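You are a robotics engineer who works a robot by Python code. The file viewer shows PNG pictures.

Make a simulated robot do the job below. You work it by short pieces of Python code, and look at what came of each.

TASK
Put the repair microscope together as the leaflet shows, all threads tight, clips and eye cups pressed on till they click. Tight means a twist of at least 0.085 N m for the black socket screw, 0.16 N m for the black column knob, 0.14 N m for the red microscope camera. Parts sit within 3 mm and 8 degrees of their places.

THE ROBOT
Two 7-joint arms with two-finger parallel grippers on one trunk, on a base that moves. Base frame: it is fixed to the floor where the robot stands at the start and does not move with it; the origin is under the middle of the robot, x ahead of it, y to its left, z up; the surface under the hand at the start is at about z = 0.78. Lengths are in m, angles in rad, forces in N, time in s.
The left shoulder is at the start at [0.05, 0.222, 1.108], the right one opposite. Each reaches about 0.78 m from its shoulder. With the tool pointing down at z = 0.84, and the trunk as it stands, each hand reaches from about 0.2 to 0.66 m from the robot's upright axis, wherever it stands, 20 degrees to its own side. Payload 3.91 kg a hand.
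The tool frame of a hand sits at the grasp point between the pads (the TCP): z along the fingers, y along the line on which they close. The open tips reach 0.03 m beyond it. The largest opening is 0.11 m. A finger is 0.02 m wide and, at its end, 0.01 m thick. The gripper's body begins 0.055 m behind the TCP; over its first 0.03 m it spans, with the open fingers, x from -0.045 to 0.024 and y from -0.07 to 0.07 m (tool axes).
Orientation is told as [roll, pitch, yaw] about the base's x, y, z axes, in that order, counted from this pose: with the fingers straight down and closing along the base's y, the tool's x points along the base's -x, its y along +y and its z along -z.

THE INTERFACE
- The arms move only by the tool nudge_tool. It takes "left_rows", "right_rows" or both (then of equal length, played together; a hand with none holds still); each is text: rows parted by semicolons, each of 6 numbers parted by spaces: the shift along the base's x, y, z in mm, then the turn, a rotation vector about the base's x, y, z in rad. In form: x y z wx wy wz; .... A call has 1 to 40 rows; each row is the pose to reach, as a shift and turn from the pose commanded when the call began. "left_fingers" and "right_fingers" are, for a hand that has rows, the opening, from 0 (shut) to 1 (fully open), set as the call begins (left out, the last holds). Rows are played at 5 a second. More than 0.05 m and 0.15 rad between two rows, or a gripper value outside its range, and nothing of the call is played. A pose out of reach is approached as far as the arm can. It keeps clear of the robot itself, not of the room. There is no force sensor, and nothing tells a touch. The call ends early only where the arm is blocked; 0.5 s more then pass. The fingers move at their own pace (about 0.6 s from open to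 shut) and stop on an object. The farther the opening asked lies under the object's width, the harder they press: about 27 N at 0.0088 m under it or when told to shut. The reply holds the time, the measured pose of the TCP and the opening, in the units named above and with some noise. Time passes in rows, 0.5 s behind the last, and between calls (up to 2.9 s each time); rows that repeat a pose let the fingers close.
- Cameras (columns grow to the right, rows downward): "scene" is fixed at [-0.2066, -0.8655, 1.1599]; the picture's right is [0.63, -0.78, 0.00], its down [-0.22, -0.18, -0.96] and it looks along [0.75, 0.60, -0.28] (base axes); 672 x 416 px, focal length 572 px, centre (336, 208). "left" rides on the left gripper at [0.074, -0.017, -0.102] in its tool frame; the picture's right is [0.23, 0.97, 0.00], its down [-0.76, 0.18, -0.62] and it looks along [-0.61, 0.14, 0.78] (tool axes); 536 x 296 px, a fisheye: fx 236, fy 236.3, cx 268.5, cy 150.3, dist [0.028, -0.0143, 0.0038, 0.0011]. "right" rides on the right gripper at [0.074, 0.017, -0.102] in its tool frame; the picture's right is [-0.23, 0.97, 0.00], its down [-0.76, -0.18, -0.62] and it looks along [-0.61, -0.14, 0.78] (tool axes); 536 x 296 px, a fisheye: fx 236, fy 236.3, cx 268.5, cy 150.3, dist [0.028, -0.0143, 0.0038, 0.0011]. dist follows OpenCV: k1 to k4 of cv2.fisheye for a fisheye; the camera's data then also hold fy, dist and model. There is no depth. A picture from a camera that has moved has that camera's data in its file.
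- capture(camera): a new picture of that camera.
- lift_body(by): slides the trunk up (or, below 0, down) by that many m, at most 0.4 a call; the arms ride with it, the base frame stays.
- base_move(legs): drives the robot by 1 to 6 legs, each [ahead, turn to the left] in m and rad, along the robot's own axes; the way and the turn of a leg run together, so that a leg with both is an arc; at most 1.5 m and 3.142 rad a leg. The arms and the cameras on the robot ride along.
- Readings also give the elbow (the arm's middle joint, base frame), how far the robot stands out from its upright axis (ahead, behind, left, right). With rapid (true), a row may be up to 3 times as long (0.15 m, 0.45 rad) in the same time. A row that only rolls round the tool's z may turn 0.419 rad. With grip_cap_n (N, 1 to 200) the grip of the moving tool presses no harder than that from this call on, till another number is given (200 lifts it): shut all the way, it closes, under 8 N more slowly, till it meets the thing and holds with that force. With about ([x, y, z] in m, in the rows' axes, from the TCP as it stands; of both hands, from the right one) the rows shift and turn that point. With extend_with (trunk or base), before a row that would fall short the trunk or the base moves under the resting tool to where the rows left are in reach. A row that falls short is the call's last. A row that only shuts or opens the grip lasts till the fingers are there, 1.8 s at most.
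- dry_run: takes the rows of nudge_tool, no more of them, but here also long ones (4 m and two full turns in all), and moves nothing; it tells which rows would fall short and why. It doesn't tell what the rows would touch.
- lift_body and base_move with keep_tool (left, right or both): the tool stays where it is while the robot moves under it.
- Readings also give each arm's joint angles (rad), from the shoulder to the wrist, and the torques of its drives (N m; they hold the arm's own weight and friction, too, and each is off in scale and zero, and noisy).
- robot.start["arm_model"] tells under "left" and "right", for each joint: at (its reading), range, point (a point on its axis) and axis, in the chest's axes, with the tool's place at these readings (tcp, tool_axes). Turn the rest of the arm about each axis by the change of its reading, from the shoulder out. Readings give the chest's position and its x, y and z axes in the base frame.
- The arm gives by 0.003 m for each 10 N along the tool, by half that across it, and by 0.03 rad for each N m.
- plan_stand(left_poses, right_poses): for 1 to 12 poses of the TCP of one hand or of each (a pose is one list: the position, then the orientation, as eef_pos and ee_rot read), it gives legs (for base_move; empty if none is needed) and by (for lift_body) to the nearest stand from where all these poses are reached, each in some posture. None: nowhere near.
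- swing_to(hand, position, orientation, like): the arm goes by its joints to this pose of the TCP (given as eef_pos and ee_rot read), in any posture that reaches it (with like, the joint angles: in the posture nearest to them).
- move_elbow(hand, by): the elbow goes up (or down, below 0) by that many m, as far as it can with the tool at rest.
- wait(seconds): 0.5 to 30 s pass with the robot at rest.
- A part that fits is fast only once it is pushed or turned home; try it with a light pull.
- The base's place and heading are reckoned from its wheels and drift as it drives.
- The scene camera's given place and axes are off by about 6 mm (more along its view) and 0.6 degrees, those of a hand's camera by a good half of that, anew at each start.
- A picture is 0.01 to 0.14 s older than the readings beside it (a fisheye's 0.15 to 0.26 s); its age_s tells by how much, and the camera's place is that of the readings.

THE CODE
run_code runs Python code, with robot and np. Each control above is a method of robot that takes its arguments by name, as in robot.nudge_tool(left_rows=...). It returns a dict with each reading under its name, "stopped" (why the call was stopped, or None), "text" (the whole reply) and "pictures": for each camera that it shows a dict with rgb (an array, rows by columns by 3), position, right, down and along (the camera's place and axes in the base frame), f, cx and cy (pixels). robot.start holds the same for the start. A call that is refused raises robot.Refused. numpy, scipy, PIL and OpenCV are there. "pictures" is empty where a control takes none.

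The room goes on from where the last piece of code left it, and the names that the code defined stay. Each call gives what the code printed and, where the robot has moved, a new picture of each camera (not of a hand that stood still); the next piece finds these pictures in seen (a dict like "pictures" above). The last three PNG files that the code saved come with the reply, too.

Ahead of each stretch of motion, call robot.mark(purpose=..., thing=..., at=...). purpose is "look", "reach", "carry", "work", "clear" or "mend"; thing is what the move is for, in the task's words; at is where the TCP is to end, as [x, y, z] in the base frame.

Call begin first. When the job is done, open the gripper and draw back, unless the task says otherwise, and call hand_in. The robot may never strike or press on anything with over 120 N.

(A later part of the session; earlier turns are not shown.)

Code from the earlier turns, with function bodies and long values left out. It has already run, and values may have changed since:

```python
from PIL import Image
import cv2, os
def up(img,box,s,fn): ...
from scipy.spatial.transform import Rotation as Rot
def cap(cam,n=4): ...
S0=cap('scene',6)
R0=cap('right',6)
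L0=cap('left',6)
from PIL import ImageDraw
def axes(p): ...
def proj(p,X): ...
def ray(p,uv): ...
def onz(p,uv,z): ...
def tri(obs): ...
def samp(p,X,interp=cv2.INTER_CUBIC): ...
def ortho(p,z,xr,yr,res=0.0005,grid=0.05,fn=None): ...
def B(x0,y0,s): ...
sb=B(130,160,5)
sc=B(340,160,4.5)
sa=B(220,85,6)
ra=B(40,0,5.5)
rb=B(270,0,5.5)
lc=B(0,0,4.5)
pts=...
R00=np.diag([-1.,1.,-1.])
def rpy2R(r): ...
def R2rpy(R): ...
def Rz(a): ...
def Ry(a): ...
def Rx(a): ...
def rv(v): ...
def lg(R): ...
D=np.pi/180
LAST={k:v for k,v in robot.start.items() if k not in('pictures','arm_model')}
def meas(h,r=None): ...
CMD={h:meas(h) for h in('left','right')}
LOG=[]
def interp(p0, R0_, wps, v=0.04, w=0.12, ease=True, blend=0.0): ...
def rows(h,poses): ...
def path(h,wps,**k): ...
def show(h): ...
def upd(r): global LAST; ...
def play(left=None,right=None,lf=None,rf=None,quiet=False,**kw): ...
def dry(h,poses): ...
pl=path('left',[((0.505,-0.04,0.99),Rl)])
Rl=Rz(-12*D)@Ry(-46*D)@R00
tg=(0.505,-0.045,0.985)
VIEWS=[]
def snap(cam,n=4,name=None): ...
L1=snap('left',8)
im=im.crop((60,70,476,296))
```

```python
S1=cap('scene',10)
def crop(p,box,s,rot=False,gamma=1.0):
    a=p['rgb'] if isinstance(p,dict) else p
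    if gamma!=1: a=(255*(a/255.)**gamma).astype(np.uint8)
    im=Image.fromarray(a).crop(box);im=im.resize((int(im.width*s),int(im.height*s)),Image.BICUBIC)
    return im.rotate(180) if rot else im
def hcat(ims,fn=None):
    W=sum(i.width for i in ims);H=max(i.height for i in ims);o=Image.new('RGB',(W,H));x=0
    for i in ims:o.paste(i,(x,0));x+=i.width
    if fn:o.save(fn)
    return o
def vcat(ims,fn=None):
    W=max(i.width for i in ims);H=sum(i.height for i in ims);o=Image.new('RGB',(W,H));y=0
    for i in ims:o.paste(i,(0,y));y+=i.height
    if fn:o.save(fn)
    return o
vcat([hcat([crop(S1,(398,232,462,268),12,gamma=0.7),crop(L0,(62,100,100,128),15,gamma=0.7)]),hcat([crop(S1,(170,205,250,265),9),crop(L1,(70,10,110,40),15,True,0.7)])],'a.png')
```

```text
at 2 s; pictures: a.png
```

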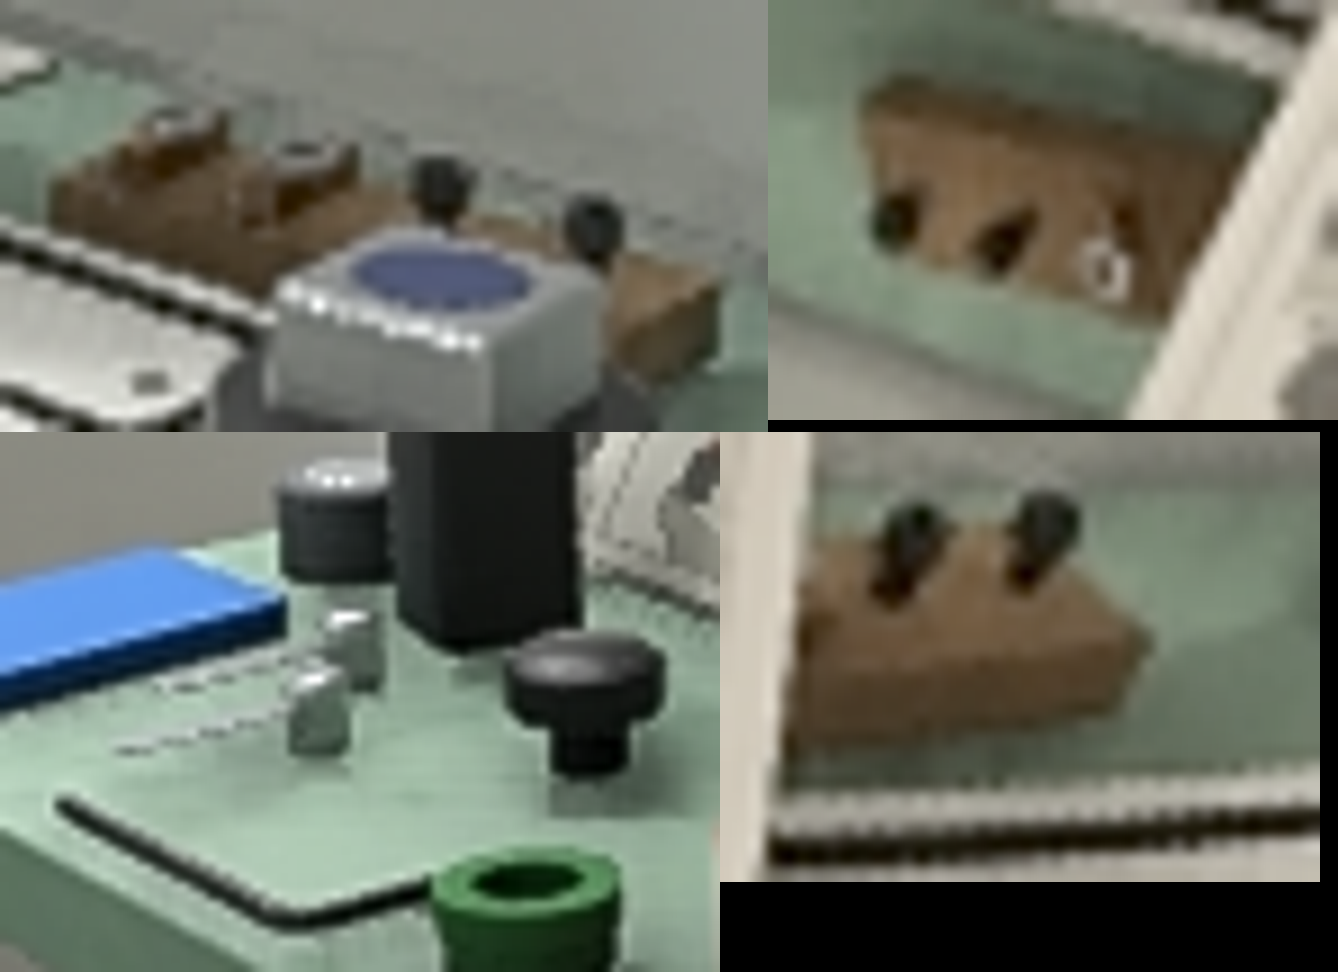

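```python
AM=robot.start['arm_model']
from scipy.optimize import least_squares,minimize
def rod(a,t):
    K=np.array([[0,-a[2],a[1]],[a[2],0,-a[0]],[-a[1],a[0],0]]);return np.eye(3)+np.sin(t)*K+(1-np.cos(t))*K@K
KM={}
for h in AM:
    m=AM[h];ax=np.array(m['axis']);ax/=np.linalg.norm(ax,axis=1,keepdims=True)
    U,_,Vt=np.linalg.svd(np.array(m['tool_axes']).T)
    KM[h]=dict(at=np.array(m['at']),ax=ax,pt=np.array(m['point']),tcp=np.array(m['tcp']),R=U@Vt,lo=np.array(m['range'])[:,0],hi=np.array(m['range'])[:,1])
def fk(h,q,full=False):
    m=KM[h];R=np.eye(3);t=np.zeros(3);A=[];Pn=[]
    for i in range(7):
        A.append(R@m['ax'][i]);Pn.append(R@m['pt'][i]+t)
        Ri=rod(m['ax'][i],q[i]-m['at'][i]);t=t+R@(m['pt'][i]-Ri@m['pt'][i]);R=R@Ri
    p=R@m['tcp']+t;Rt=R@m['R']
    if full:
        A=np.array(A);Pn=np.array(Pn);J=np.vstack([np.cross(A,p-Pn).T,A.T]);return p,Rt,J,Pn
    return p,Rt
def chest(r=None):
    r=r or LAST;return np.array(r['chest position']),np.array(r['chest axes']).T
def ik(h,p,R,q0,ch=None,it=60,null=0.05):
    cp,cR=ch or chest();p=cR.T@(np.array(p)-cp);R=cR.T@R;m=KM[h];q=np.array(q0,float);mid=(m['lo']+m['hi'])/2;hw=(m['hi']-m['lo'])/2
    for i in range(it):
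        pp,RR,J,_=fk(h,q,True);e=np.r_[p-pp,0.3*lg(R@RR.T)];J=J.copy();J[3:]*=0.3
        Ji=J.T@np.linalg.inv(J@J.T+1e-4*np.eye(6));dq=Ji@e
        if i<it-10:dq+=(np.eye(7)-Ji@J)@(-null*((q-mid)/hw)**5*3)
        n=np.abs(dq).max()
        if n>0.3:dq*=0.3/n
        q=np.clip(q+dq,m['lo']+0.02,m['hi']-0.02)
    pp,RR=fk(h,q);return q,np.linalg.norm(p-pp)+0.3*np.linalg.norm(lg(R@RR.T))
for h in AM:
    p,R=fk(h,LAST[h+'_joint angles']);cp,cR=chest();print(h,cp+cR@p-meas(h)[0],lg(cR@R@meas(h)[1].T))
print(LAST['text'])
for x in (0.7,0.8,0.9,1.0):
    print(x,robot.plan_stand(right_poses=[[x,-0.3,0.85,0,0,0]])['text'].replace('\n',' '))
```

```text
left [-0.001   0.0015 -0.0019] [ 0.0003 -0.004  -0.0013]
right [ 0.001   0.0021 -0.0003] [-0.0023 -0.0026  0.0029]
time_s: 2.2
left_eef_pos: [0.5053, -0.0445, 0.9842]
left_ee_rot: [-0.004, -0.801, -0.21]
left_opening: 0.0
left_joint angles: [1.813, 0.211, -1.801, 1.784, -2.203, 1.23, -1.588]
left_joint torques: [17.54, 1.24, 5.42, -1.44, -0.51, -0.24, 0.13]
left_elbow: [0.3394, 0.2683, 1.174]
right_eef_pos: [0.3773, -0.272, 1.0244]
right_ee_rot: [0.001, 0.001, -0.001]
right_opening: 0.11
right_joint angles: [-0.408, 2.339, 0.468, 2.007, -0.948, 1.244, -2.473]
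right_joint torques: [8.65, 5.11, 4.26, -2.46, 0.11, 0.09, -0.08]
right_elbow: [0.1516, -0.4298, 1.2957]
left joints allow a turn about the tool's z of: [1.92, -5.236]
trunk travel left (down, up): [-0.35, 0.132]
robot x, y, heading: [0.001, -0.0022, -0.003]
stands out: [0.534, 0.293, 0.32, 0.505]
chest position: [0.0001, 0.0014, 1.1067]
chest axes: [[1.0, 0.0, -0.0001], [0.0, 1.0, 0.0001], [0.0001, -0.0001, 1.0]]
0.7 legs: [[0.0, -0.588], [0.2704, 0.0], [0.0, 0.588]] by: 0.0
0.8 legs: [[0.0, -0.464], [0.1677, 0.0], [0.0, 1.511]] by: 0.0
0.9 legs: [[0.0, -0.983], [0.2704, 0.0], [0.0, 2.03]] by: 0.0
1.0 legs: None by: None
at 2 s; pictures: scene
```

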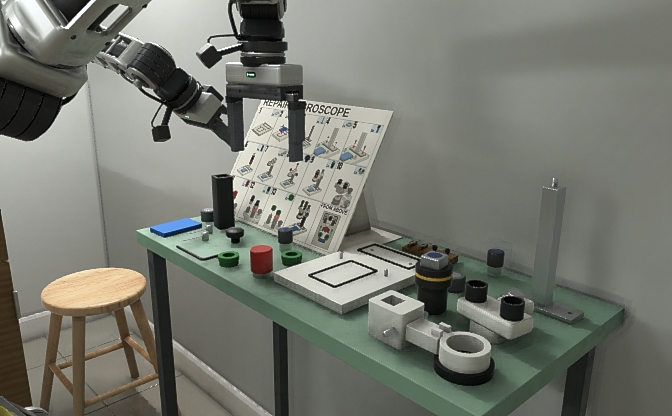

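```python
tg=(0.485,0.0,0.995)
robot.mark(purpose='look',thing='leaflet',at=list(tg))
r=play(left=path('left',[(tg,Rz(-10*D)@Ry(-36*D)@R00)],v=0.02,w=0.06),lf=0.9)
L2=snap('left',8)
crop(L2,(90,0,450,215),4.4,True).save('a.png')
```

```text
left pos [0.485  0.0001 0.9969] rpy(deg) [ -0.3 -36.2  -9.7] open 0.0988 err mm [0.  0.1 1.9] deg [-0.3  -0.1   0.06] q [ 1.86  0.34 -1.75  1.85 -1.96  1.29 -1.7 ]
at 4 s; pictures: scene, left, a.png
```

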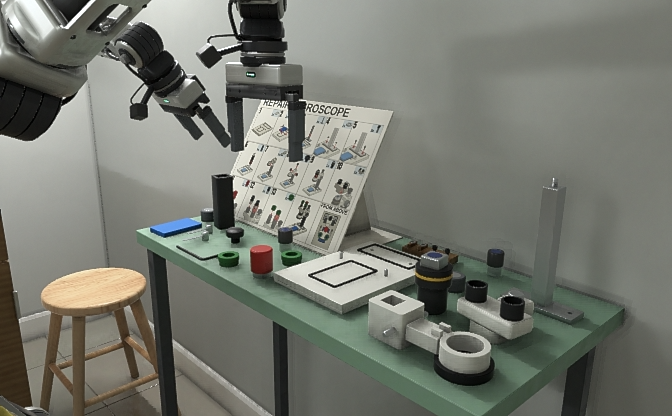

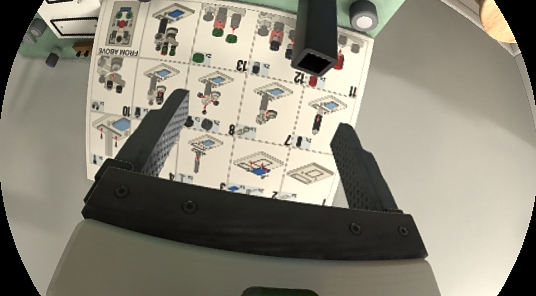

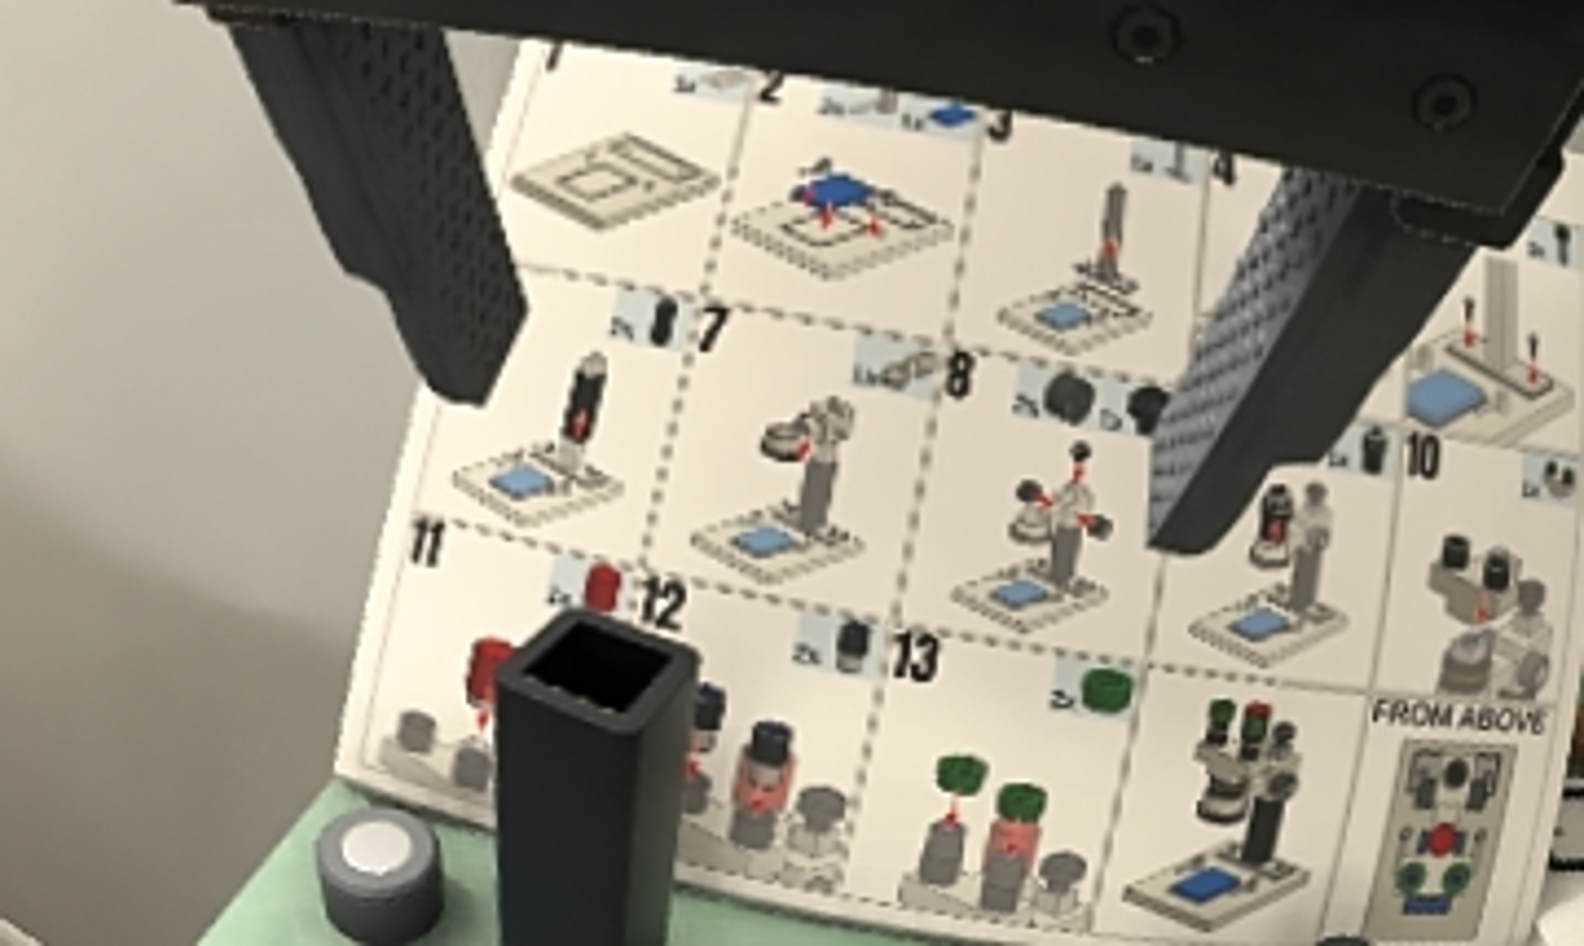

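```python
tg=(0.27,0.29,1.02)
pl=path('left',[((0.42,0.08,1.02),Rz(-6*D)@Ry(-20*D)@R00),(tg,R00)],blend=0.05)
dry('left',pl)
robot.mark(purpose='reach',thing='blue mat',at=[0.44,0.01,1.02])
r=play(left=pl)
print(r['text'])
```

```text
every row is in reach
left pos [0.2703 0.2888 1.0209] rpy(deg) [ 0.1 -0.1  0.1] open 0.0988 err mm [ 0.3 -1.2  0.9] deg [ 0.06 -0.06  0.06] q [ 2.05  1.43 -1.61  2.39 -1.2   1.81 -2.14]
time_s: 6.2
left_eef_pos: [0.2703, 0.2888, 1.0209]
left_ee_rot: [0.001, -0.001, 0.001]
left_opening: 0.0988
left_joint angles: [2.051, 1.429, -1.614, 2.389, -1.204, 1.81, -2.14]
left_joint torques: [6.94, -3.66, 4.14, -2.06, 0.0, -0.02, 0.14]
left_elbow: [0.1043, 0.5121, 1.1363]
right_eef_pos: [0.3773, -0.272, 1.0244]
right_ee_rot: [0.001, 0.001, -0.001]
right_opening: 0.11
right_joint angles: [-0.407, 2.339, 0.468, 2.005, -0.944, 1.246, -2.473]
right_joint torques: [8.52, 5.61, 4.32, -2.31, 0.08, 0.1, -0.06]
right_elbow: [0.1494, -0.4316, 1.2946]
left joints allow a turn about the tool's z of: [0.873, -5.061]
trunk travel left (down, up): [-0.35, 0.132]
robot x, y, heading: [0.001, -0.0022, -0.003]
stands out: [0.426, 0.293, 0.576, 0.505]
chest position: [-0.0002, -0.0007, 1.1083]
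chest axes: [[1.0, 0.0, 0.0], [0.0, 1.0, 0.0], [0.0, 0.0, 1.0]]
at 6 s; pictures: scene, left
```

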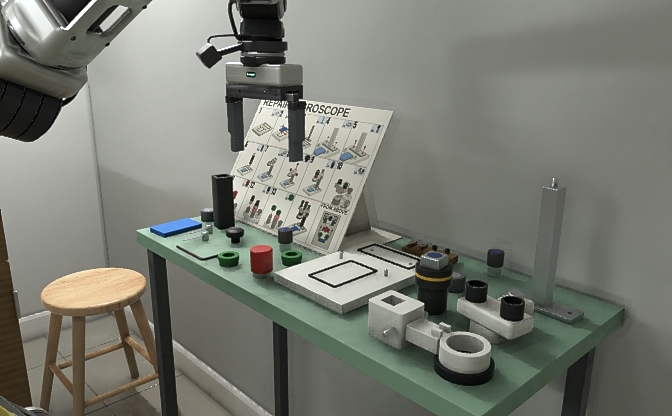

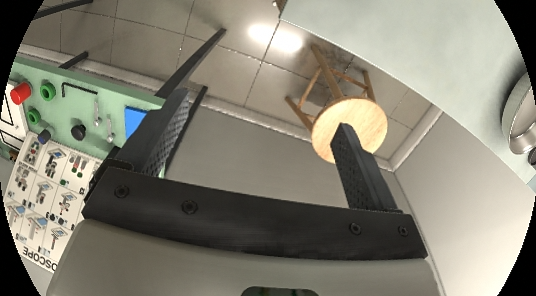

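```python
L3=snap('left',6)
hcat([crop(L3,(220,0,380,110),5),crop(S0,(0,190,80,416),3)],'a.png')
print(tri([(L3,np.array([280.,21])),(S0,np.array([1.,207]))]))
for z in (0.8,0.85,0.9):
    print(z,onz(L3,np.array([[280,21.],[287,0],[340,45],[430,100],[535,195]]),z)[:,:2].round(3).tolist())
```

```text
(array([0.2182, 0.2953, 0.8561]), [array([ 5.2, -8. ]), array([ 6.1, -1.3])])
0.8 [[0.235, 0.296], [0.205, 0.298], [0.244, 0.384], [0.275, 0.578], [0.425, 1.506]]
0.85 [[0.229, 0.293], [0.204, 0.294], [0.237, 0.367], [0.263, 0.531], [0.389, 1.314]]
0.9 [[0.223, 0.289], [0.203, 0.29], [0.23, 0.35], [0.251, 0.483], [0.354, 1.123]]
at 6 s; pictures: a.png
```

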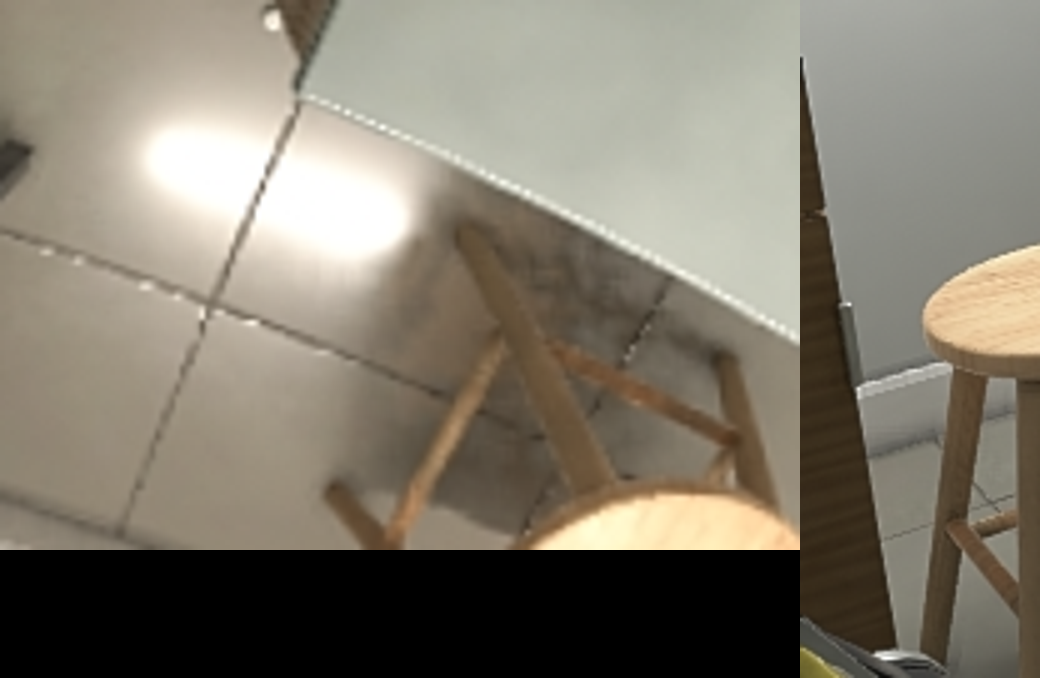

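```python
for a in (-30,-45,-60,-75,-90,-120):
    Rr=Rz(a*D)
    pl_=Rr@np.array([0.58,0.22,1.0]);pr_=Rr@np.array([0.58,-0.22,1.0])
    r=robot.plan_stand(left_poses=[[*map(float,pl_),0,0,a*D]],right_poses=[[*map(float,pr_),0,0,a*D]])
    print(a,r['legs'],r['by'])
```

```text
-30 [[0.0, -0.785], [0.2121, 0.0], [0.0, 0.785]] 0.0
-45 [[0.0, -0.785], [0.2121, 0.0], [0.0, 0.524]] 0.0
-60 [[0.0, -1.107], [0.3354, 0.0], [0.0, 1.107]] -0.1
-75 [[0.0, -1.374], [0.3824, 0.0], [0.0, 1.374]] -0.1
-90 [[0.0, -1.571], [0.45, 0.0], [0.0, 1.571]] 0.0
-120 [[0.0, 1.03], [-0.4373, 0.0], [0.0, -1.553]] 0.0
at 6 s; pictures: scene
```

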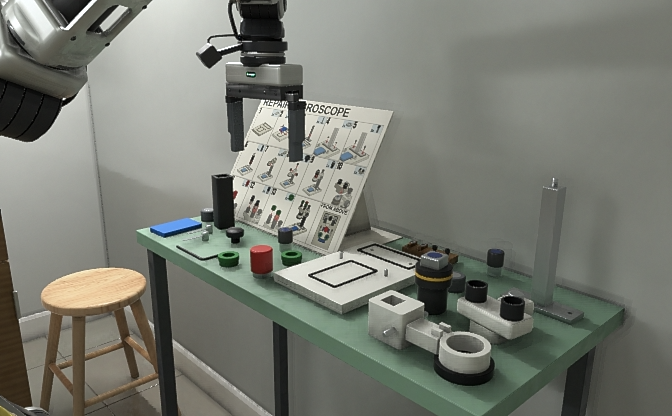

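```python
for c in ((0,0),(0,0.075),(0,-0.075)):
  for a in (0,-30,-45,-60):
    Rr=Rz(a*D);c3=np.array([*c,0])
    lp=[[*map(float,c3+Rr@np.array([0.05+dx,0.222+dy,1.0])),0,0,a*D] for dx,dy in((0,0.55),(0.53,0))]
    rp=[[*map(float,c3+Rr@np.array([0.05+dx,-0.222-dy,1.0])),0,0,a*D] for dx,dy in((0,0.55),(0.53,0))]
    r=robot.plan_stand(left_poses=lp,right_poses=rp)
    print(c,a,r['legs'],r['by'])
```

```text
(0, 0) 0 [] 0.1
(0, 0) -30 [[0.0, -0.524]] 0.1
(0, 0) -45 None None
(0, 0) -60 [[0.0, -1.047]] 0.1
(0, 0.075) 0 None None
(0, 0.075) -30 None None
(0, 0.075) -45 None None
(0, 0.075) -60 None None
(0, -0.075) 0 [[0.0, -0.785], [0.1061, 0.0], [0.0, 0.785]] 0.1
(0, -0.075) -30 [[0.0, -1.571], [0.075, 0.0], [0.0, 1.047]] 0.1
(0, -0.075) -45 None None
(0, -0.075) -60 [[0.0, -1.571], [0.075, 0.0], [0.0, 0.524]] 0.1
at 6 s; pictures: scene
```

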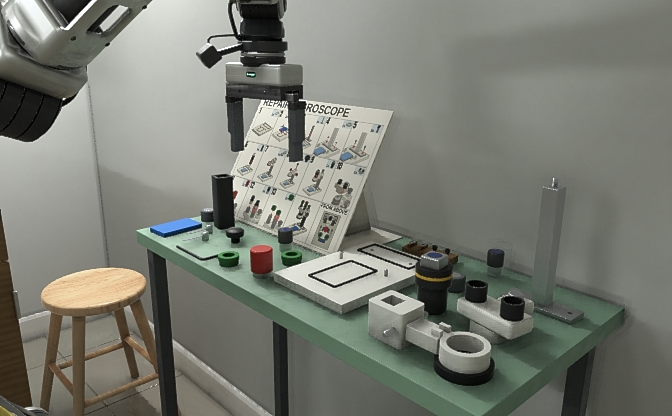

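```python
ch0=chest()
robot.mark(purpose='reach',thing='blue mat',at=[0.436,0.008,1.02])
r=robot.base_move(legs=[[0,-1.083],[0.27,0],[0,0.943]]);upd(r);print(r['text'])
ch1=chest()
for h in CMD:
    p,R=CMD[h];dR=ch1[1]@ch0[1].T
    CMD[h]=(ch1[0]+dR@(p-ch0[0]),dR@R);show(h)
```

```text
time_s: 13.3
left_eef_pos: [0.4376, 0.0253, 1.0192]
left_ee_rot: [-0.001, -0.002, -0.11]
left_opening: 0.0988
left_joint angles: [2.049, 1.429, -1.613, 2.389, -1.204, 1.81, -2.136]
left_joint torques: [6.72, -3.55, 4.21, -2.41, -0.01, -0.09, 0.16]
left_elbow: [0.2986, 0.2677, 1.1347]
right_eef_pos: [0.4806, -0.5451, 1.0256]
right_ee_rot: [0.0, 0.0, -0.111]
right_opening: 0.11
right_joint angles: [-0.407, 2.337, 0.469, 2.004, -0.946, 1.248, -2.475]
right_joint torques: [8.98, 5.0, 4.16, -2.22, 0.09, 0.07, -0.06]
right_elbow: [0.2377, -0.676, 1.2965]
trunk travel left (down, up): [-0.349, 0.134]
robot x, y, heading: [0.1348, -0.2341, -0.107]
stands out: [0.426, 0.293, 0.576, 0.505]
chest position: [0.1351, -0.2325, 1.1071]
chest axes: [[0.9938, -0.111, 0.0], [0.111, 0.9938, 0.0001], [-0.0001, -0.0001, 1.0]]
left pos [0.4376 0.0253 1.0192] rpy(deg) [-0.1 -0.1 -6.3] open 0.0988 err mm [ 1.7 -1.1  0.4] deg [-0.08 -0.1   0.07] q [ 2.05  1.43 -1.61  2.39 -1.2   1.81 -2.14]
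right pos [ 0.4806 -0.5451  1.0256] rpy(deg) [ 0.   0.  -6.4] open 0.11 err mm [ 0.4 -1.2  2.4] deg [-0.07 -0.05  0.07] q [-0.41  2.34  0.47  2.   -0.95  1.25 -2.48]
at 13 s; pictures: scene, right, left
```

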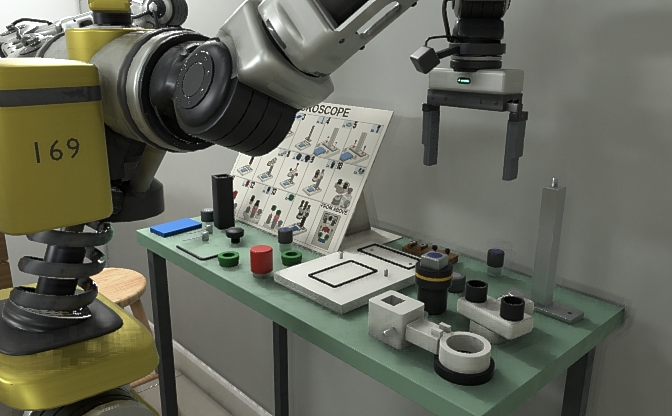

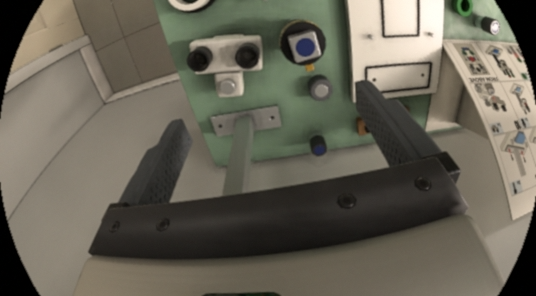

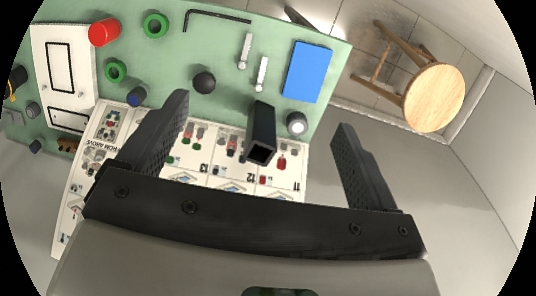

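```python
L4=snap('left',8);R4=snap('right',8)
for p,st,h in [(L0,robot.start,'left'),(L1,L1['st'],'left'),(L2,L2['st'],'left'),(L3,L3['st'],'left'),(L4,L4['st'],'left'),(R0,robot.start,'right'),(R4,R4['st'],'right')]:
    t,R=meas(h,st);print(h,R.T@(p['position']-t),(R.T@p['along']),(R.T@p['right']), 'cmd',(p['cmd'][1].T@(p['position']-p['cmd'][0])) if 'cmd' in p else '')
for i in range(4):
    p=robot.capture(camera='left')['pictures']['left'];print(p['position'],p['along'],p['age_s'])
crop(R4,(150,0,450,180),5).save('a.png')
crop(L4,(0,0,360,180),4.4).save('b.png')
```

```text
left [ 0.0736 -0.0175 -0.1024] [-0.609   0.1405  0.7806] [0.2256 0.9743 0.0006] cmd 
left [ 0.0745 -0.0163 -0.1005] [-0.611   0.1436  0.7785] [0.2288 0.9735 0.0001] cmd [ 0.0747 -0.0153 -0.1   ]
left [ 0.0734 -0.0161 -0.102 ] [-0.6093  0.1408  0.7803] [0.2266 0.9739 0.0011] cmd [ 0.0725 -0.0159 -0.1034]
left [ 0.073  -0.0163 -0.1014] [-0.6068  0.1403  0.7824] [0.227  0.9738 0.0013] cmd [ 0.0728 -0.0177 -0.1022]
left [ 0.0739 -0.0179 -0.1031] [-0.6074  0.1417  0.7816] [ 0.225   0.9744 -0.0018] cmd [ 0.0723 -0.0188 -0.1034]
right [ 0.0736  0.0184 -0.1025] [-0.6075 -0.1415  0.7817] [-0.2269  0.9739 -0.0001] cmd 
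right [ 0.0726  0.0179 -0.1019] [-0.6081 -0.1423  0.781 ] [-0.2276  0.9737  0.0001] cmd [ 0.0722  0.0168 -0.1042]
[0.362  0.0157 1.1222] [ 0.6208  0.0732 -0.7805] 0.203
[0.362  0.0157 1.1222] [ 0.6208  0.0732 -0.7805] 0.203
[0.362  0.0157 1.1222] [ 0.6208  0.0732 -0.7805] 0.203
[0.362  0.0157 1.1222] [ 0.6208  0.0732 -0.7805] 0.203
at 13 s; pictures: a.png, b.png
```

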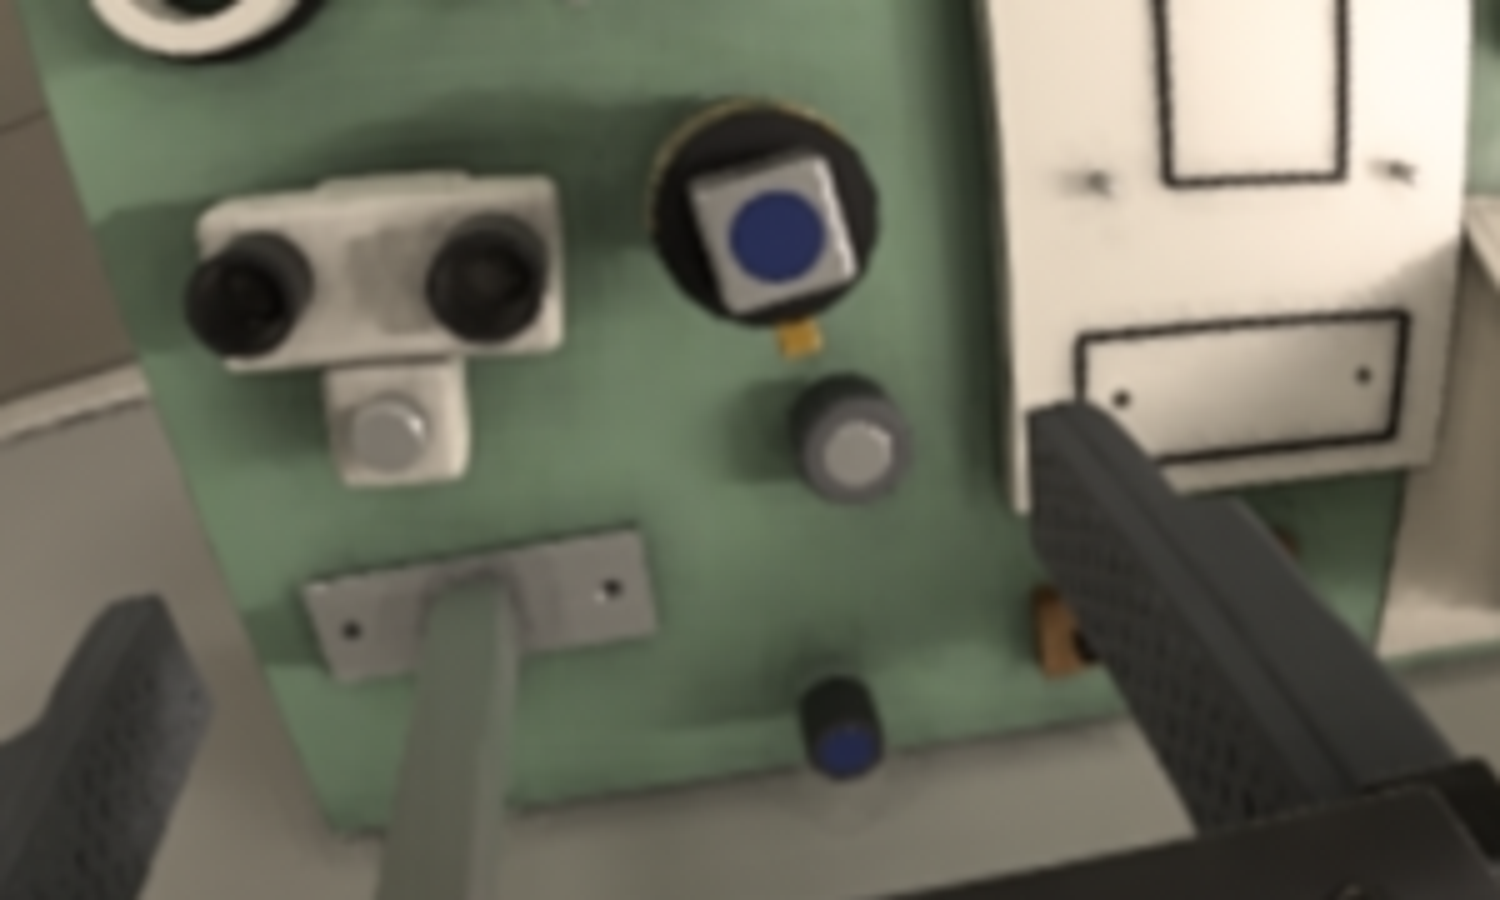

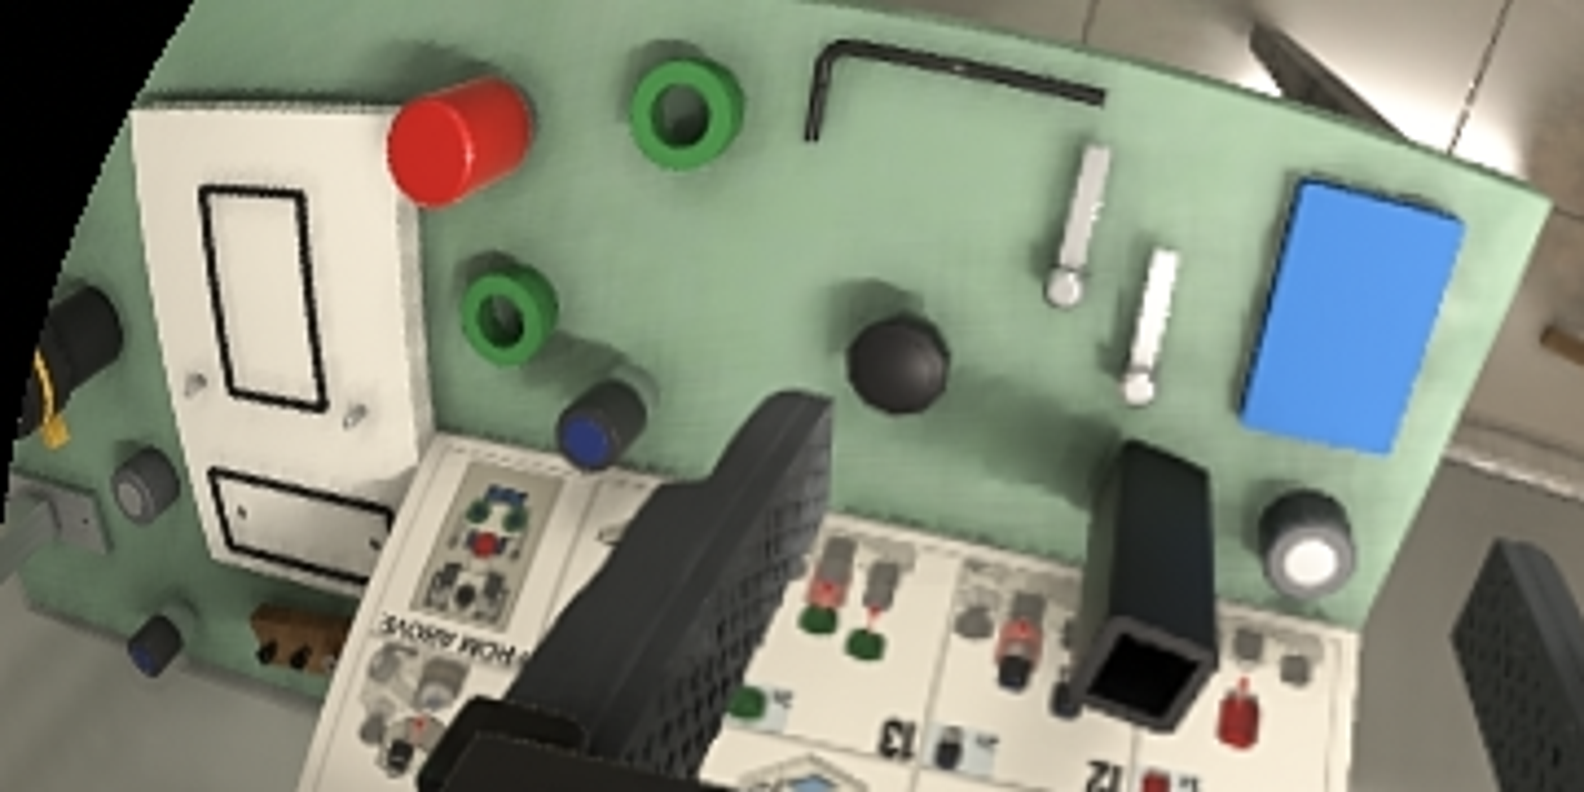

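```python
from scipy.ndimage import map_coordinates,gaussian_filter
PP={}
for c in('scene','left','right'):
    for k in('tx','ty','tz','rx','ry','rz'):PP[c+'_'+k]=0.
for k in('s0_x','s0_y','s0_a'):PP[k]=0.
for nm,p,c,s in(('S0',S0,'scene',None),('R0',R0,'right',0),('L0',L0,'left',0),('L1',L1,'left',0),('L2',L2,'left',0),('L3',L3,'left',0),('L4',L4,'left',1),('R4',R4,'right',1)):
    p['cam']=c;p['stand']=s;p['name']=nm
def orth(A):
    U,_,Vt=np.linalg.svd(A);return U@Vt
def cor(p,P=None):
    P=P or PP;c=p['cam']
    if '_A' not in p:p['_A']=orth(axes(p)).T
    A=p['_A'];pos=p['position']+A@np.array([P[c+'_tx'],P[c+'_ty'],P[c+'_tz']]);A=A@rv([P[c+'_rx'],P[c+'_ry'],P[c+'_rz']])
    if p.get('stand')==0:
        Q=Rz(P['s0_a']);o=np.array([0.5,-0.3,0]);pos=Q@(pos-o)+o+[P['s0_x'],P['s0_y'],0];A=Q@A
    n=p.get('name','')
    if n+'_tx' in P:
        pos=pos+[P[n+'_tx'],P[n+'_ty'],P[n+'_tz']];A=rv([P[n+'_rx'],P[n+'_ry'],P[n+'_rz']])@A
    q={k:p[k] for k in('rgb','f','cx','cy','fy','dist','model') if k in p}
    q.update(position=pos,right=A[:,0],down=A[:,1],along=A[:,2]);return q
def fimg(p):
    if '_f' not in p:p['_f']=p['rgb'].astype(np.float32)
    return p['_f']
def profile(p,uv,n,rng,step=0.25,tang=(-0.7,0,0.7)):
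    s=np.arange(-rng,rng+1e-6,step);t=np.stack([-n[:,1],n[:,0]],1);out=0
    for a in tang:
        X=(uv[:,None]+n[:,None]*s[None,:,None]+a*t[:,None]-0.5).astype(np.float32)
        out=out+cv2.remap(fimg(p),X[...,0],X[...,1],cv2.INTER_CUBIC,borderMode=cv2.BORDER_REPLICATE)
    return s,out/len(tang)
from scipy.ndimage import gaussian_filter1d
def detect(p,fn,ts,kind='edge',rng=2.5,thr=6,P=None,pol=0,sig=0.6):
    # fn(P,ts,cam)->points
    P=P or PP;q=cor(p,P);ts=np.asarray(ts,float);uv=proj(q,fn(P,ts,q));u2=proj(q,fn(P,ts+1e-4,q));t=u2-uv;t/=np.linalg.norm(t,axis=1,keepdims=True)+1e-15;n=np.stack([t[:,1],-t[:,0]],1)
    s,pr=profile(p,uv,n,rng+3);m=np.abs(s)<=rng
    if kind=='edge':
        g=gaussian_filter1d(pr,sig/0.25,axis=1,order=1)/0.25
        sc_=np.linalg.norm(g,axis=2)/3**.5 if np.isscalar(pol) and pol==0 else (g.mean(2)*pol if np.isscalar(pol) else g@np.array(pol))
    else:
        sc_=gaussian_filter1d(pr.mean(2),1.0/0.25,axis=1,order=2,truncate=5)/0.0625*(1 if kind=='dark' else -1)
    sm=np.where(m,sc_,-1e9);i=sm.argmax(1);k=np.arange(len(i));a,b,c=sc_[k,i-1],sc_[k,i],sc_[k,i+1]
    H,W=p['rgb'].shape[:2]
    ok=(b>thr)&(b>=a)&(b>=c)&(uv[:,0]>3)&(uv[:,0]<W-3)&(uv[:,1]>2)&(uv[:,1]<H-2)
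    off=s[i]+0.25*0.5*(a-c)/np.minimum(a-2*b+c,-1e-9)
    return dict(p=p,fn=fn,ts=ts[ok],uv=(uv+n*off[:,None])[ok],n=n[ok],w=1.)
def ptobs(p,fn,uv,w=2.):
    uv=np.array(uv,float);return dict(p=p,fn=fn,ts=np.zeros(2),uv=np.array([uv,uv]),n=np.eye(2),w=w)
def resid(obs,P):
    C={};out=[]
    for o in obs:
        if len(o['ts'])==0:out.append(np.zeros(0));continue
        k=id(o['p'])
        if k not in C:C[k]=cor(o['p'],P)
        out.append(((proj(C[k],o['fn'](P,o['ts'],C[k]))-o['uv'])*o['n']).sum(1))
    return out
def solve(obs,free,prior={},P=None,fs=0.4,verbose=True,sig=0.3):
    P=P if P is not None else PP;x0=np.array([P[k] for k in free]);pk=[k for k in prior if k in free]
    def f(x):
        Q=dict(P);Q.update(zip(free,x));r=np.concatenate([a*o['w'] for a,o in zip(resid(obs,Q),obs)])
        r=np.sign(r)*fs*np.sqrt(np.log1p((r/fs)**2))/sig
        return np.r_[r,[(Q[k]-prior[k][0])/prior[k][1] for k in pk]]
    r=least_squares(lambda y:f(x0+y*1e-3),np.zeros(len(x0)),diff_step=None,max_nfev=40,x_scale=1.0,jac=lambda y:jacn(lambda z:f(x0+z*1e-3),y))
    P.update(zip(free,map(float,x0+r.x*1e-3)))
    sd=np.sqrt(np.diag(np.linalg.inv(r.jac.T@r.jac+1e-9*np.eye(len(x0)))))
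    e=np.concatenate(resid(obs,P))
    if verbose:print('n',len(e),'mad px %.2f'%(1.48*np.median(np.abs(e))),' '.join('%s=%.1f(%.1f)'%(k,P[k]*1000,s) for k,s in zip(free,sd) if verbose is True or any(k.startswith(v) for v in verbose)))
    return dict(zip(free,sd))
def jacn(f,y,h=1e-2):
    f0=f(y);J=np.empty((len(f0),len(y)))
    for i in range(len(y)):
        z=y.copy();z[i]+=h;J[:,i]=(f(z)-f0)/h
    return J
def overlay(p,fns,box,s,obs=(),P=None,gamma=1.0,rot=False):
    P=P or PP;im=crop(p,box,s,gamma=gamma);d=ImageDraw.Draw(im);q=cor(p,P)
    for fn in fns:
        X=fn(P,np.linspace(0,1,40),q) if callable(fn) else np.atleast_2d(fn)
        uv=(proj(q,X)-box[:2])*s
        if len(uv)==1:u,v=uv[0];d.line([(u-6,v),(u+6,v)],fill=(255,0,255));d.line([(u,v-6),(u,v+6)],fill=(255,0,255))
        else:d.line([tuple(a) for a in uv],fill=(255,0,255))
    for o in obs:
        if o['p'] is p:
            for u,v in (o['uv']-box[:2])*s:d.ellipse([u-1.2,v-1.2,u+1.2,v+1.2],fill=(0,255,255))
    return im.rotate(180) if rot else im
def val(P,e): return eval(e,{},P) if isinstance(e,str) else e
_cc={}
def val(P,e):
    if not isinstance(e,str):return e
    if e not in _cc:_cc[e]=compile(e,'','eval')
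    return eval(_cc[e],{},P)
def frame(P,o):
    R=Rz(P.get(o+'_a',0.))
    if o+'_rx' in P:R=rv([P[o+'_rx'],P[o+'_ry'],0])@R
    return np.array([P[o+'_x'],P[o+'_y'],P[o+'_z']]),R
def loc(P,o,X):
    t,R=frame(P,o) if isinstance(o,str) else o(P);return np.asarray(X)@R.T+t
def vec(P,a):return np.array([val(P,e) for e in a],float)
def seg(o,a,b): return lambda P,t,q=None:loc(P,o,vec(P,a)+(vec(P,b)-vec(P,a))*t[:,None])
def pt(o,a): return lambda P,t,q=None:loc(P,o,vec(P,a)+0*t[:,None])
def circ(o,c,r,a0=0,a1=2*np.pi):
    def f(P,t,q=None):
        a=a0+(a1-a0)*t;return loc(P,o,vec(P,c)+val(P,r)*np.stack([np.cos(a),np.sin(a),0*a],1))
    return f
def rect(o,x0,x1,y0,y1,z): 
    c=[(x0,y0,z),(x1,y0,z),(x1,y1,z),(x0,y1,z)];return [seg(o,c[i],c[(i+1)%4]) for i in range(4)]
def sil(o,c,r,z0,z1,side):
    def f(P,t,q):
        tt,R=frame(P,o) if isinstance(o,str) else o(P);cc=vec(P,c);e=R.T@(q['position']-tt)-cc;d=np.hypot(e[0],e[1]);rr=val(P,r);a=np.arctan2(e[1],e[0])+side*np.arccos(min(rr/d,1))
        z=val(P,z0)+(val(P,z1)-val(P,z0))*t;return loc(P,o,cc+np.stack([rr*np.cos(a)+0*t,rr*np.sin(a)+0*t,z],1))
    return f
def arc(o,c,r,which,half=1.3):
    # near or far part of a circle as the camera sees it
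    def f(P,t,q):
        tt,R=frame(P,o) if isinstance(o,str) else o(P);cc=vec(P,c);e=R.T@(q['position']-tt)-cc;a=np.arctan2(e[1],e[0])+(np.pi if which=='far' else 0)+half*(2*t-1)
        return loc(P,o,cc+val(P,r)*np.stack([np.cos(a),np.sin(a),0*a],1))
    return f
# point bundle first
r4=B(150,0,5);l4=B(0,0,4.4)
pts['rect FR'].append((L4,l4(204,189)));pts['rect FL'].append((L4,l4(301,193)));pts['rect BL']+=[(L4,l4(323,408)),(R4,r4(1341,177))];pts['rect BR']+=[(L4,l4(232,393)),(R4,r4(1170,183))]
pts['holeL']+=[(L4,l4(375,545)),(R4,r4(1363,375))];pts['holeR']+=[(L4,l4(241,512)),(R4,r4(1121,398))]
pts['red top'].append((L4,l4(427,156)));pts['cup1'].append((L4,l4(682,117)));pts['cup2'].append((L4,l4(500,318)));pts['eye1'].append((L4,l4(585,440)))
pts['sleeve'].append((L4,l4(1144,673)));pts['fk'].append((L4,l4(1308,563)));pts['tableFL'].append((L4,l4(1551,203)));pts['blueFL'].append((L4,l4(1464,222)));pts['keyend'].append((L4,l4(1104,98)))
pts['eye2']+=[(R4,r4(848,748)),(L4,l4(146,658))]
pts['zoom']=[(S0,sc(425,428)),(R4,r4(776,236)),(R0,ra(543,880))]
pts['colholeR']=[(S0,sc(1035,688)),(R4,r4(351,629)),(R0,ra(458,1003))]
pts['tableBR']=[(S0,sc(1282,668)),(R4,r4(330,838))]
pts.pop('knob');pts.pop('base FR top')
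OB0=[];fr=[]
for i,(k,o) in enumerate(pts.items()):
    X,_=tri(o);n='p%d'%i;PP.update({n+'_x':X[0],n+'_y':X[1],n+'_z':X[2]});fr+=[n+'_x',n+'_y',n+'_z']
    OB0+=[ptobs(p,pt(n,(0,0,0)),uv,0.7) for p,uv in o]
FR0=fr
CAMP={}
for c,st,sr in(('scene',0.008,0.012),('left',0.003,0.006),('right',0.003,0.006)):
    for k in'xyz':CAMP[c+'_t'+k]=(0,st);CAMP[c+'_r'+k]=(0,sr)
CAMP.update(s0_x=(0,.01),s0_y=(0,.01),s0_a=(0,.02))
solve(OB0,fr+list(CAMP),CAMP,fs=5,verbose=False)
solve(OB0,fr+list(CAMP),CAMP,fs=0.6,verbose=('scene','left','right','s0'))
for i,k in enumerate(pts):print(k,frame(PP,'p%d'%i)[0])
```

```text
n 160 mad px 0.23 scene_tx=1.6(3.3) scene_rx=0.6(4.6) scene_ty=1.6(4.6) scene_ry=12.5(2.9) scene_tz=-1.5(2.9) scene_rz=-7.6(3.3) left_tx=2.8(2.2) left_rx=1.2(4.1) left_ty=-0.6(2.3) left_ry=1.9(3.5) left_tz=-3.1(2.2) left_rz=-6.5(2.0) right_tx=-0.3(2.3) right_rx=3.0(4.3) right_ty=2.2(2.3) right_ry=-1.5(3.4) right_tz=3.7(2.1) right_rz=0.5(2.1) s0_x=6.3(0.6) s0_y=2.8(0.5) s0_a=-1.2(1.4)
base FL top [ 0.4096 -0.2549  0.7952]
rect FR [ 0.4245 -0.3689  0.8005]
rect FL [ 0.4333 -0.3103  0.8001]
rect BL [ 0.5263 -0.3244  0.8006]
rect BR [ 0.5178 -0.3833  0.801 ]
holeL [ 0.5953 -0.3192  0.7996]
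holeR [ 0.5821 -0.4082  0.7995]
red top [ 0.418  -0.2185  0.8287]
cup1 [ 0.4166 -0.1369  0.7973]
cup2 [ 0.4891 -0.2198  0.7979]
eye1 [ 0.524  -0.1728  0.8252]
sleeve [0.5507 0.0301 0.8906]
fk [0.5594 0.0891 0.8057]
tableFL [0.4193 0.1503 0.7802]
blueFL [0.4309 0.1187 0.7903]
keyend [ 0.4084 -0.0008  0.784 ]
eye2 [ 0.667  -0.5217  0.8248]
leaf TR [ 0.688  -0.2946  1.038 ]
zoom [ 0.4849 -0.504   0.8674]
colholeR [ 0.5881 -0.6707  0.7894]
tableBR [ 0.6753 -0.7256  0.7811]
at 13 s; pictures: none, as the robot has not moved
```

```python
PP.update(b_x=0.5887,b_y=-0.3637,b_z=0.800,b_a=-0.148,b_h=0.045,b_mx=-0.1143,b_ml=0.047,b_mw=0.0297,b_fl=0.0215,b_fw=0.0625,b_x0=-0.193,b_x1=0.035,b_w=0.08,tz=0.780)
FM=rect('b','b_mx-b_ml','b_mx+b_ml','-b_mw','b_mw',0);FF=rect('b','-b_fl','b_fl','-b_fw','b_fw',0);FO=rect('b','b_x0','b_x1','-b_w','b_w',0)
PP.update(m_x=0.474,m_y=0.087,m_z=0.789,m_a=-0.06,m_l=0.045,m_w=0.0275)
MT=rect('m','-m_l','m_l','-m_w','m_w',0)
T=lambda n,a=0.08,b=0.92:np.linspace(a,b,n)
def blob(p,X,rad=3,dark=True):
    uv=proj(cor(p),X);g=fimg(p).mean(2)
    for it in range(3):
        x0,y0=int(uv[0]),int(uv[1]);R_=int(rad+3);Y,X_=np.mgrid[y0-R_:y0+R_+1,x0-R_:x0+R_+1];w=g[Y,X_];d=np.hypot(X_+.5-uv[0],Y+.5-uv[1]);ring=(d>rad)&(d<rad+1.5)
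        c=np.linalg.lstsq(np.c_[X_[ring],Y[ring],np.ones(ring.sum())],w[ring],rcond=None)[0];a=(c[0]*X_+c[1]*Y+c[2]-w)*(1 if dark else -1);a=np.clip(a-0.15*a[d<rad].max(),0,None)*(d<=rad)
        uv=np.array([((X_+.5)*a).sum(),((Y+.5)*a).sum()])/a.sum()
    return uv
def base_obs(p,ids=range(8),rng=2.5,n=14,thr=4):
    return [detect(p,(FM+FF)[i],T(n),'dark',rng,thr) for i in ids]
BF=['b_x','b_y','b_z','b_a','b_mx','b_ml','b_mw','b_fl','b_fw']
for it in range(2):
    OBB=base_obs(S0,[0,1,2,3,4,5,6,7])+base_obs(R0)+base_obs(L0,[0,1,2,3,4,7])+base_obs(L4,[0,1,2,3,4,5,7])+base_obs(R4,[0,1,2,5,6,7])
    solve(OBB,BF,verbose=it==1)
solve(OB0+OBB,FR0+list(CAMP)+BF,CAMP,verbose=('scene','left','right','s0','b_'))
hcat([overlay(L4,FM+FF+FO,(20,15,110,140),6,OBB),overlay(R0,FM+FF+FO,(165,45,300,190),5,OBB)],'a.png')
hcat([overlay(L4,MT,(270,30,345,115),7),overlay(S0,MT+FM+FF+FO,(140,210,430,320),3.5,OBB)],'b.png')
```

```text
n 470 mad px 0.12 b_x=589.6(0.1) b_y=-364.0(0.1) b_z=800.5(0.1) b_a=-147.7(0.8) b_mx=-115.2(0.1) b_ml=47.3(0.1) b_mw=30.3(0.1) b_fl=22.2(0.1) b_fw=59.4(0.1)
n 630 mad px 0.09 scene_tx=4.1(2.7) scene_rx=-2.5(1.3) scene_ty=-1.6(2.4) scene_ry=9.5(2.1) scene_tz=0.6(2.5) scene_rz=-5.0(1.1) left_tx=2.7(2.1) left_rx=3.1(2.5) left_ty=-0.6(2.2) left_ry=3.4(2.1) left_tz=-2.7(2.1) left_rz=-6.6(1.4) right_tx=1.6(2.1) right_rx=9.7(2.2) right_ty=3.8(2.1) right_ry=-4.1(1.5) right_tz=3.7(2.1) right_rz=-1.0(1.1) s0_x=6.4(0.4) s0_y=2.6(0.4) s0_a=-0.8(1.1) b_x=588.7(2.2) b_y=-362.8(2.2) b_z=800.6(2.1) b_a=-147.5(1.6) b_mx=-114.7(0.2) b_ml=47.1(0.1) b_mw=30.3(0.1) b_fl=22.1(0.1) b_fw=59.2(0.1)
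at 13 s; pictures: a.png, b.png
```

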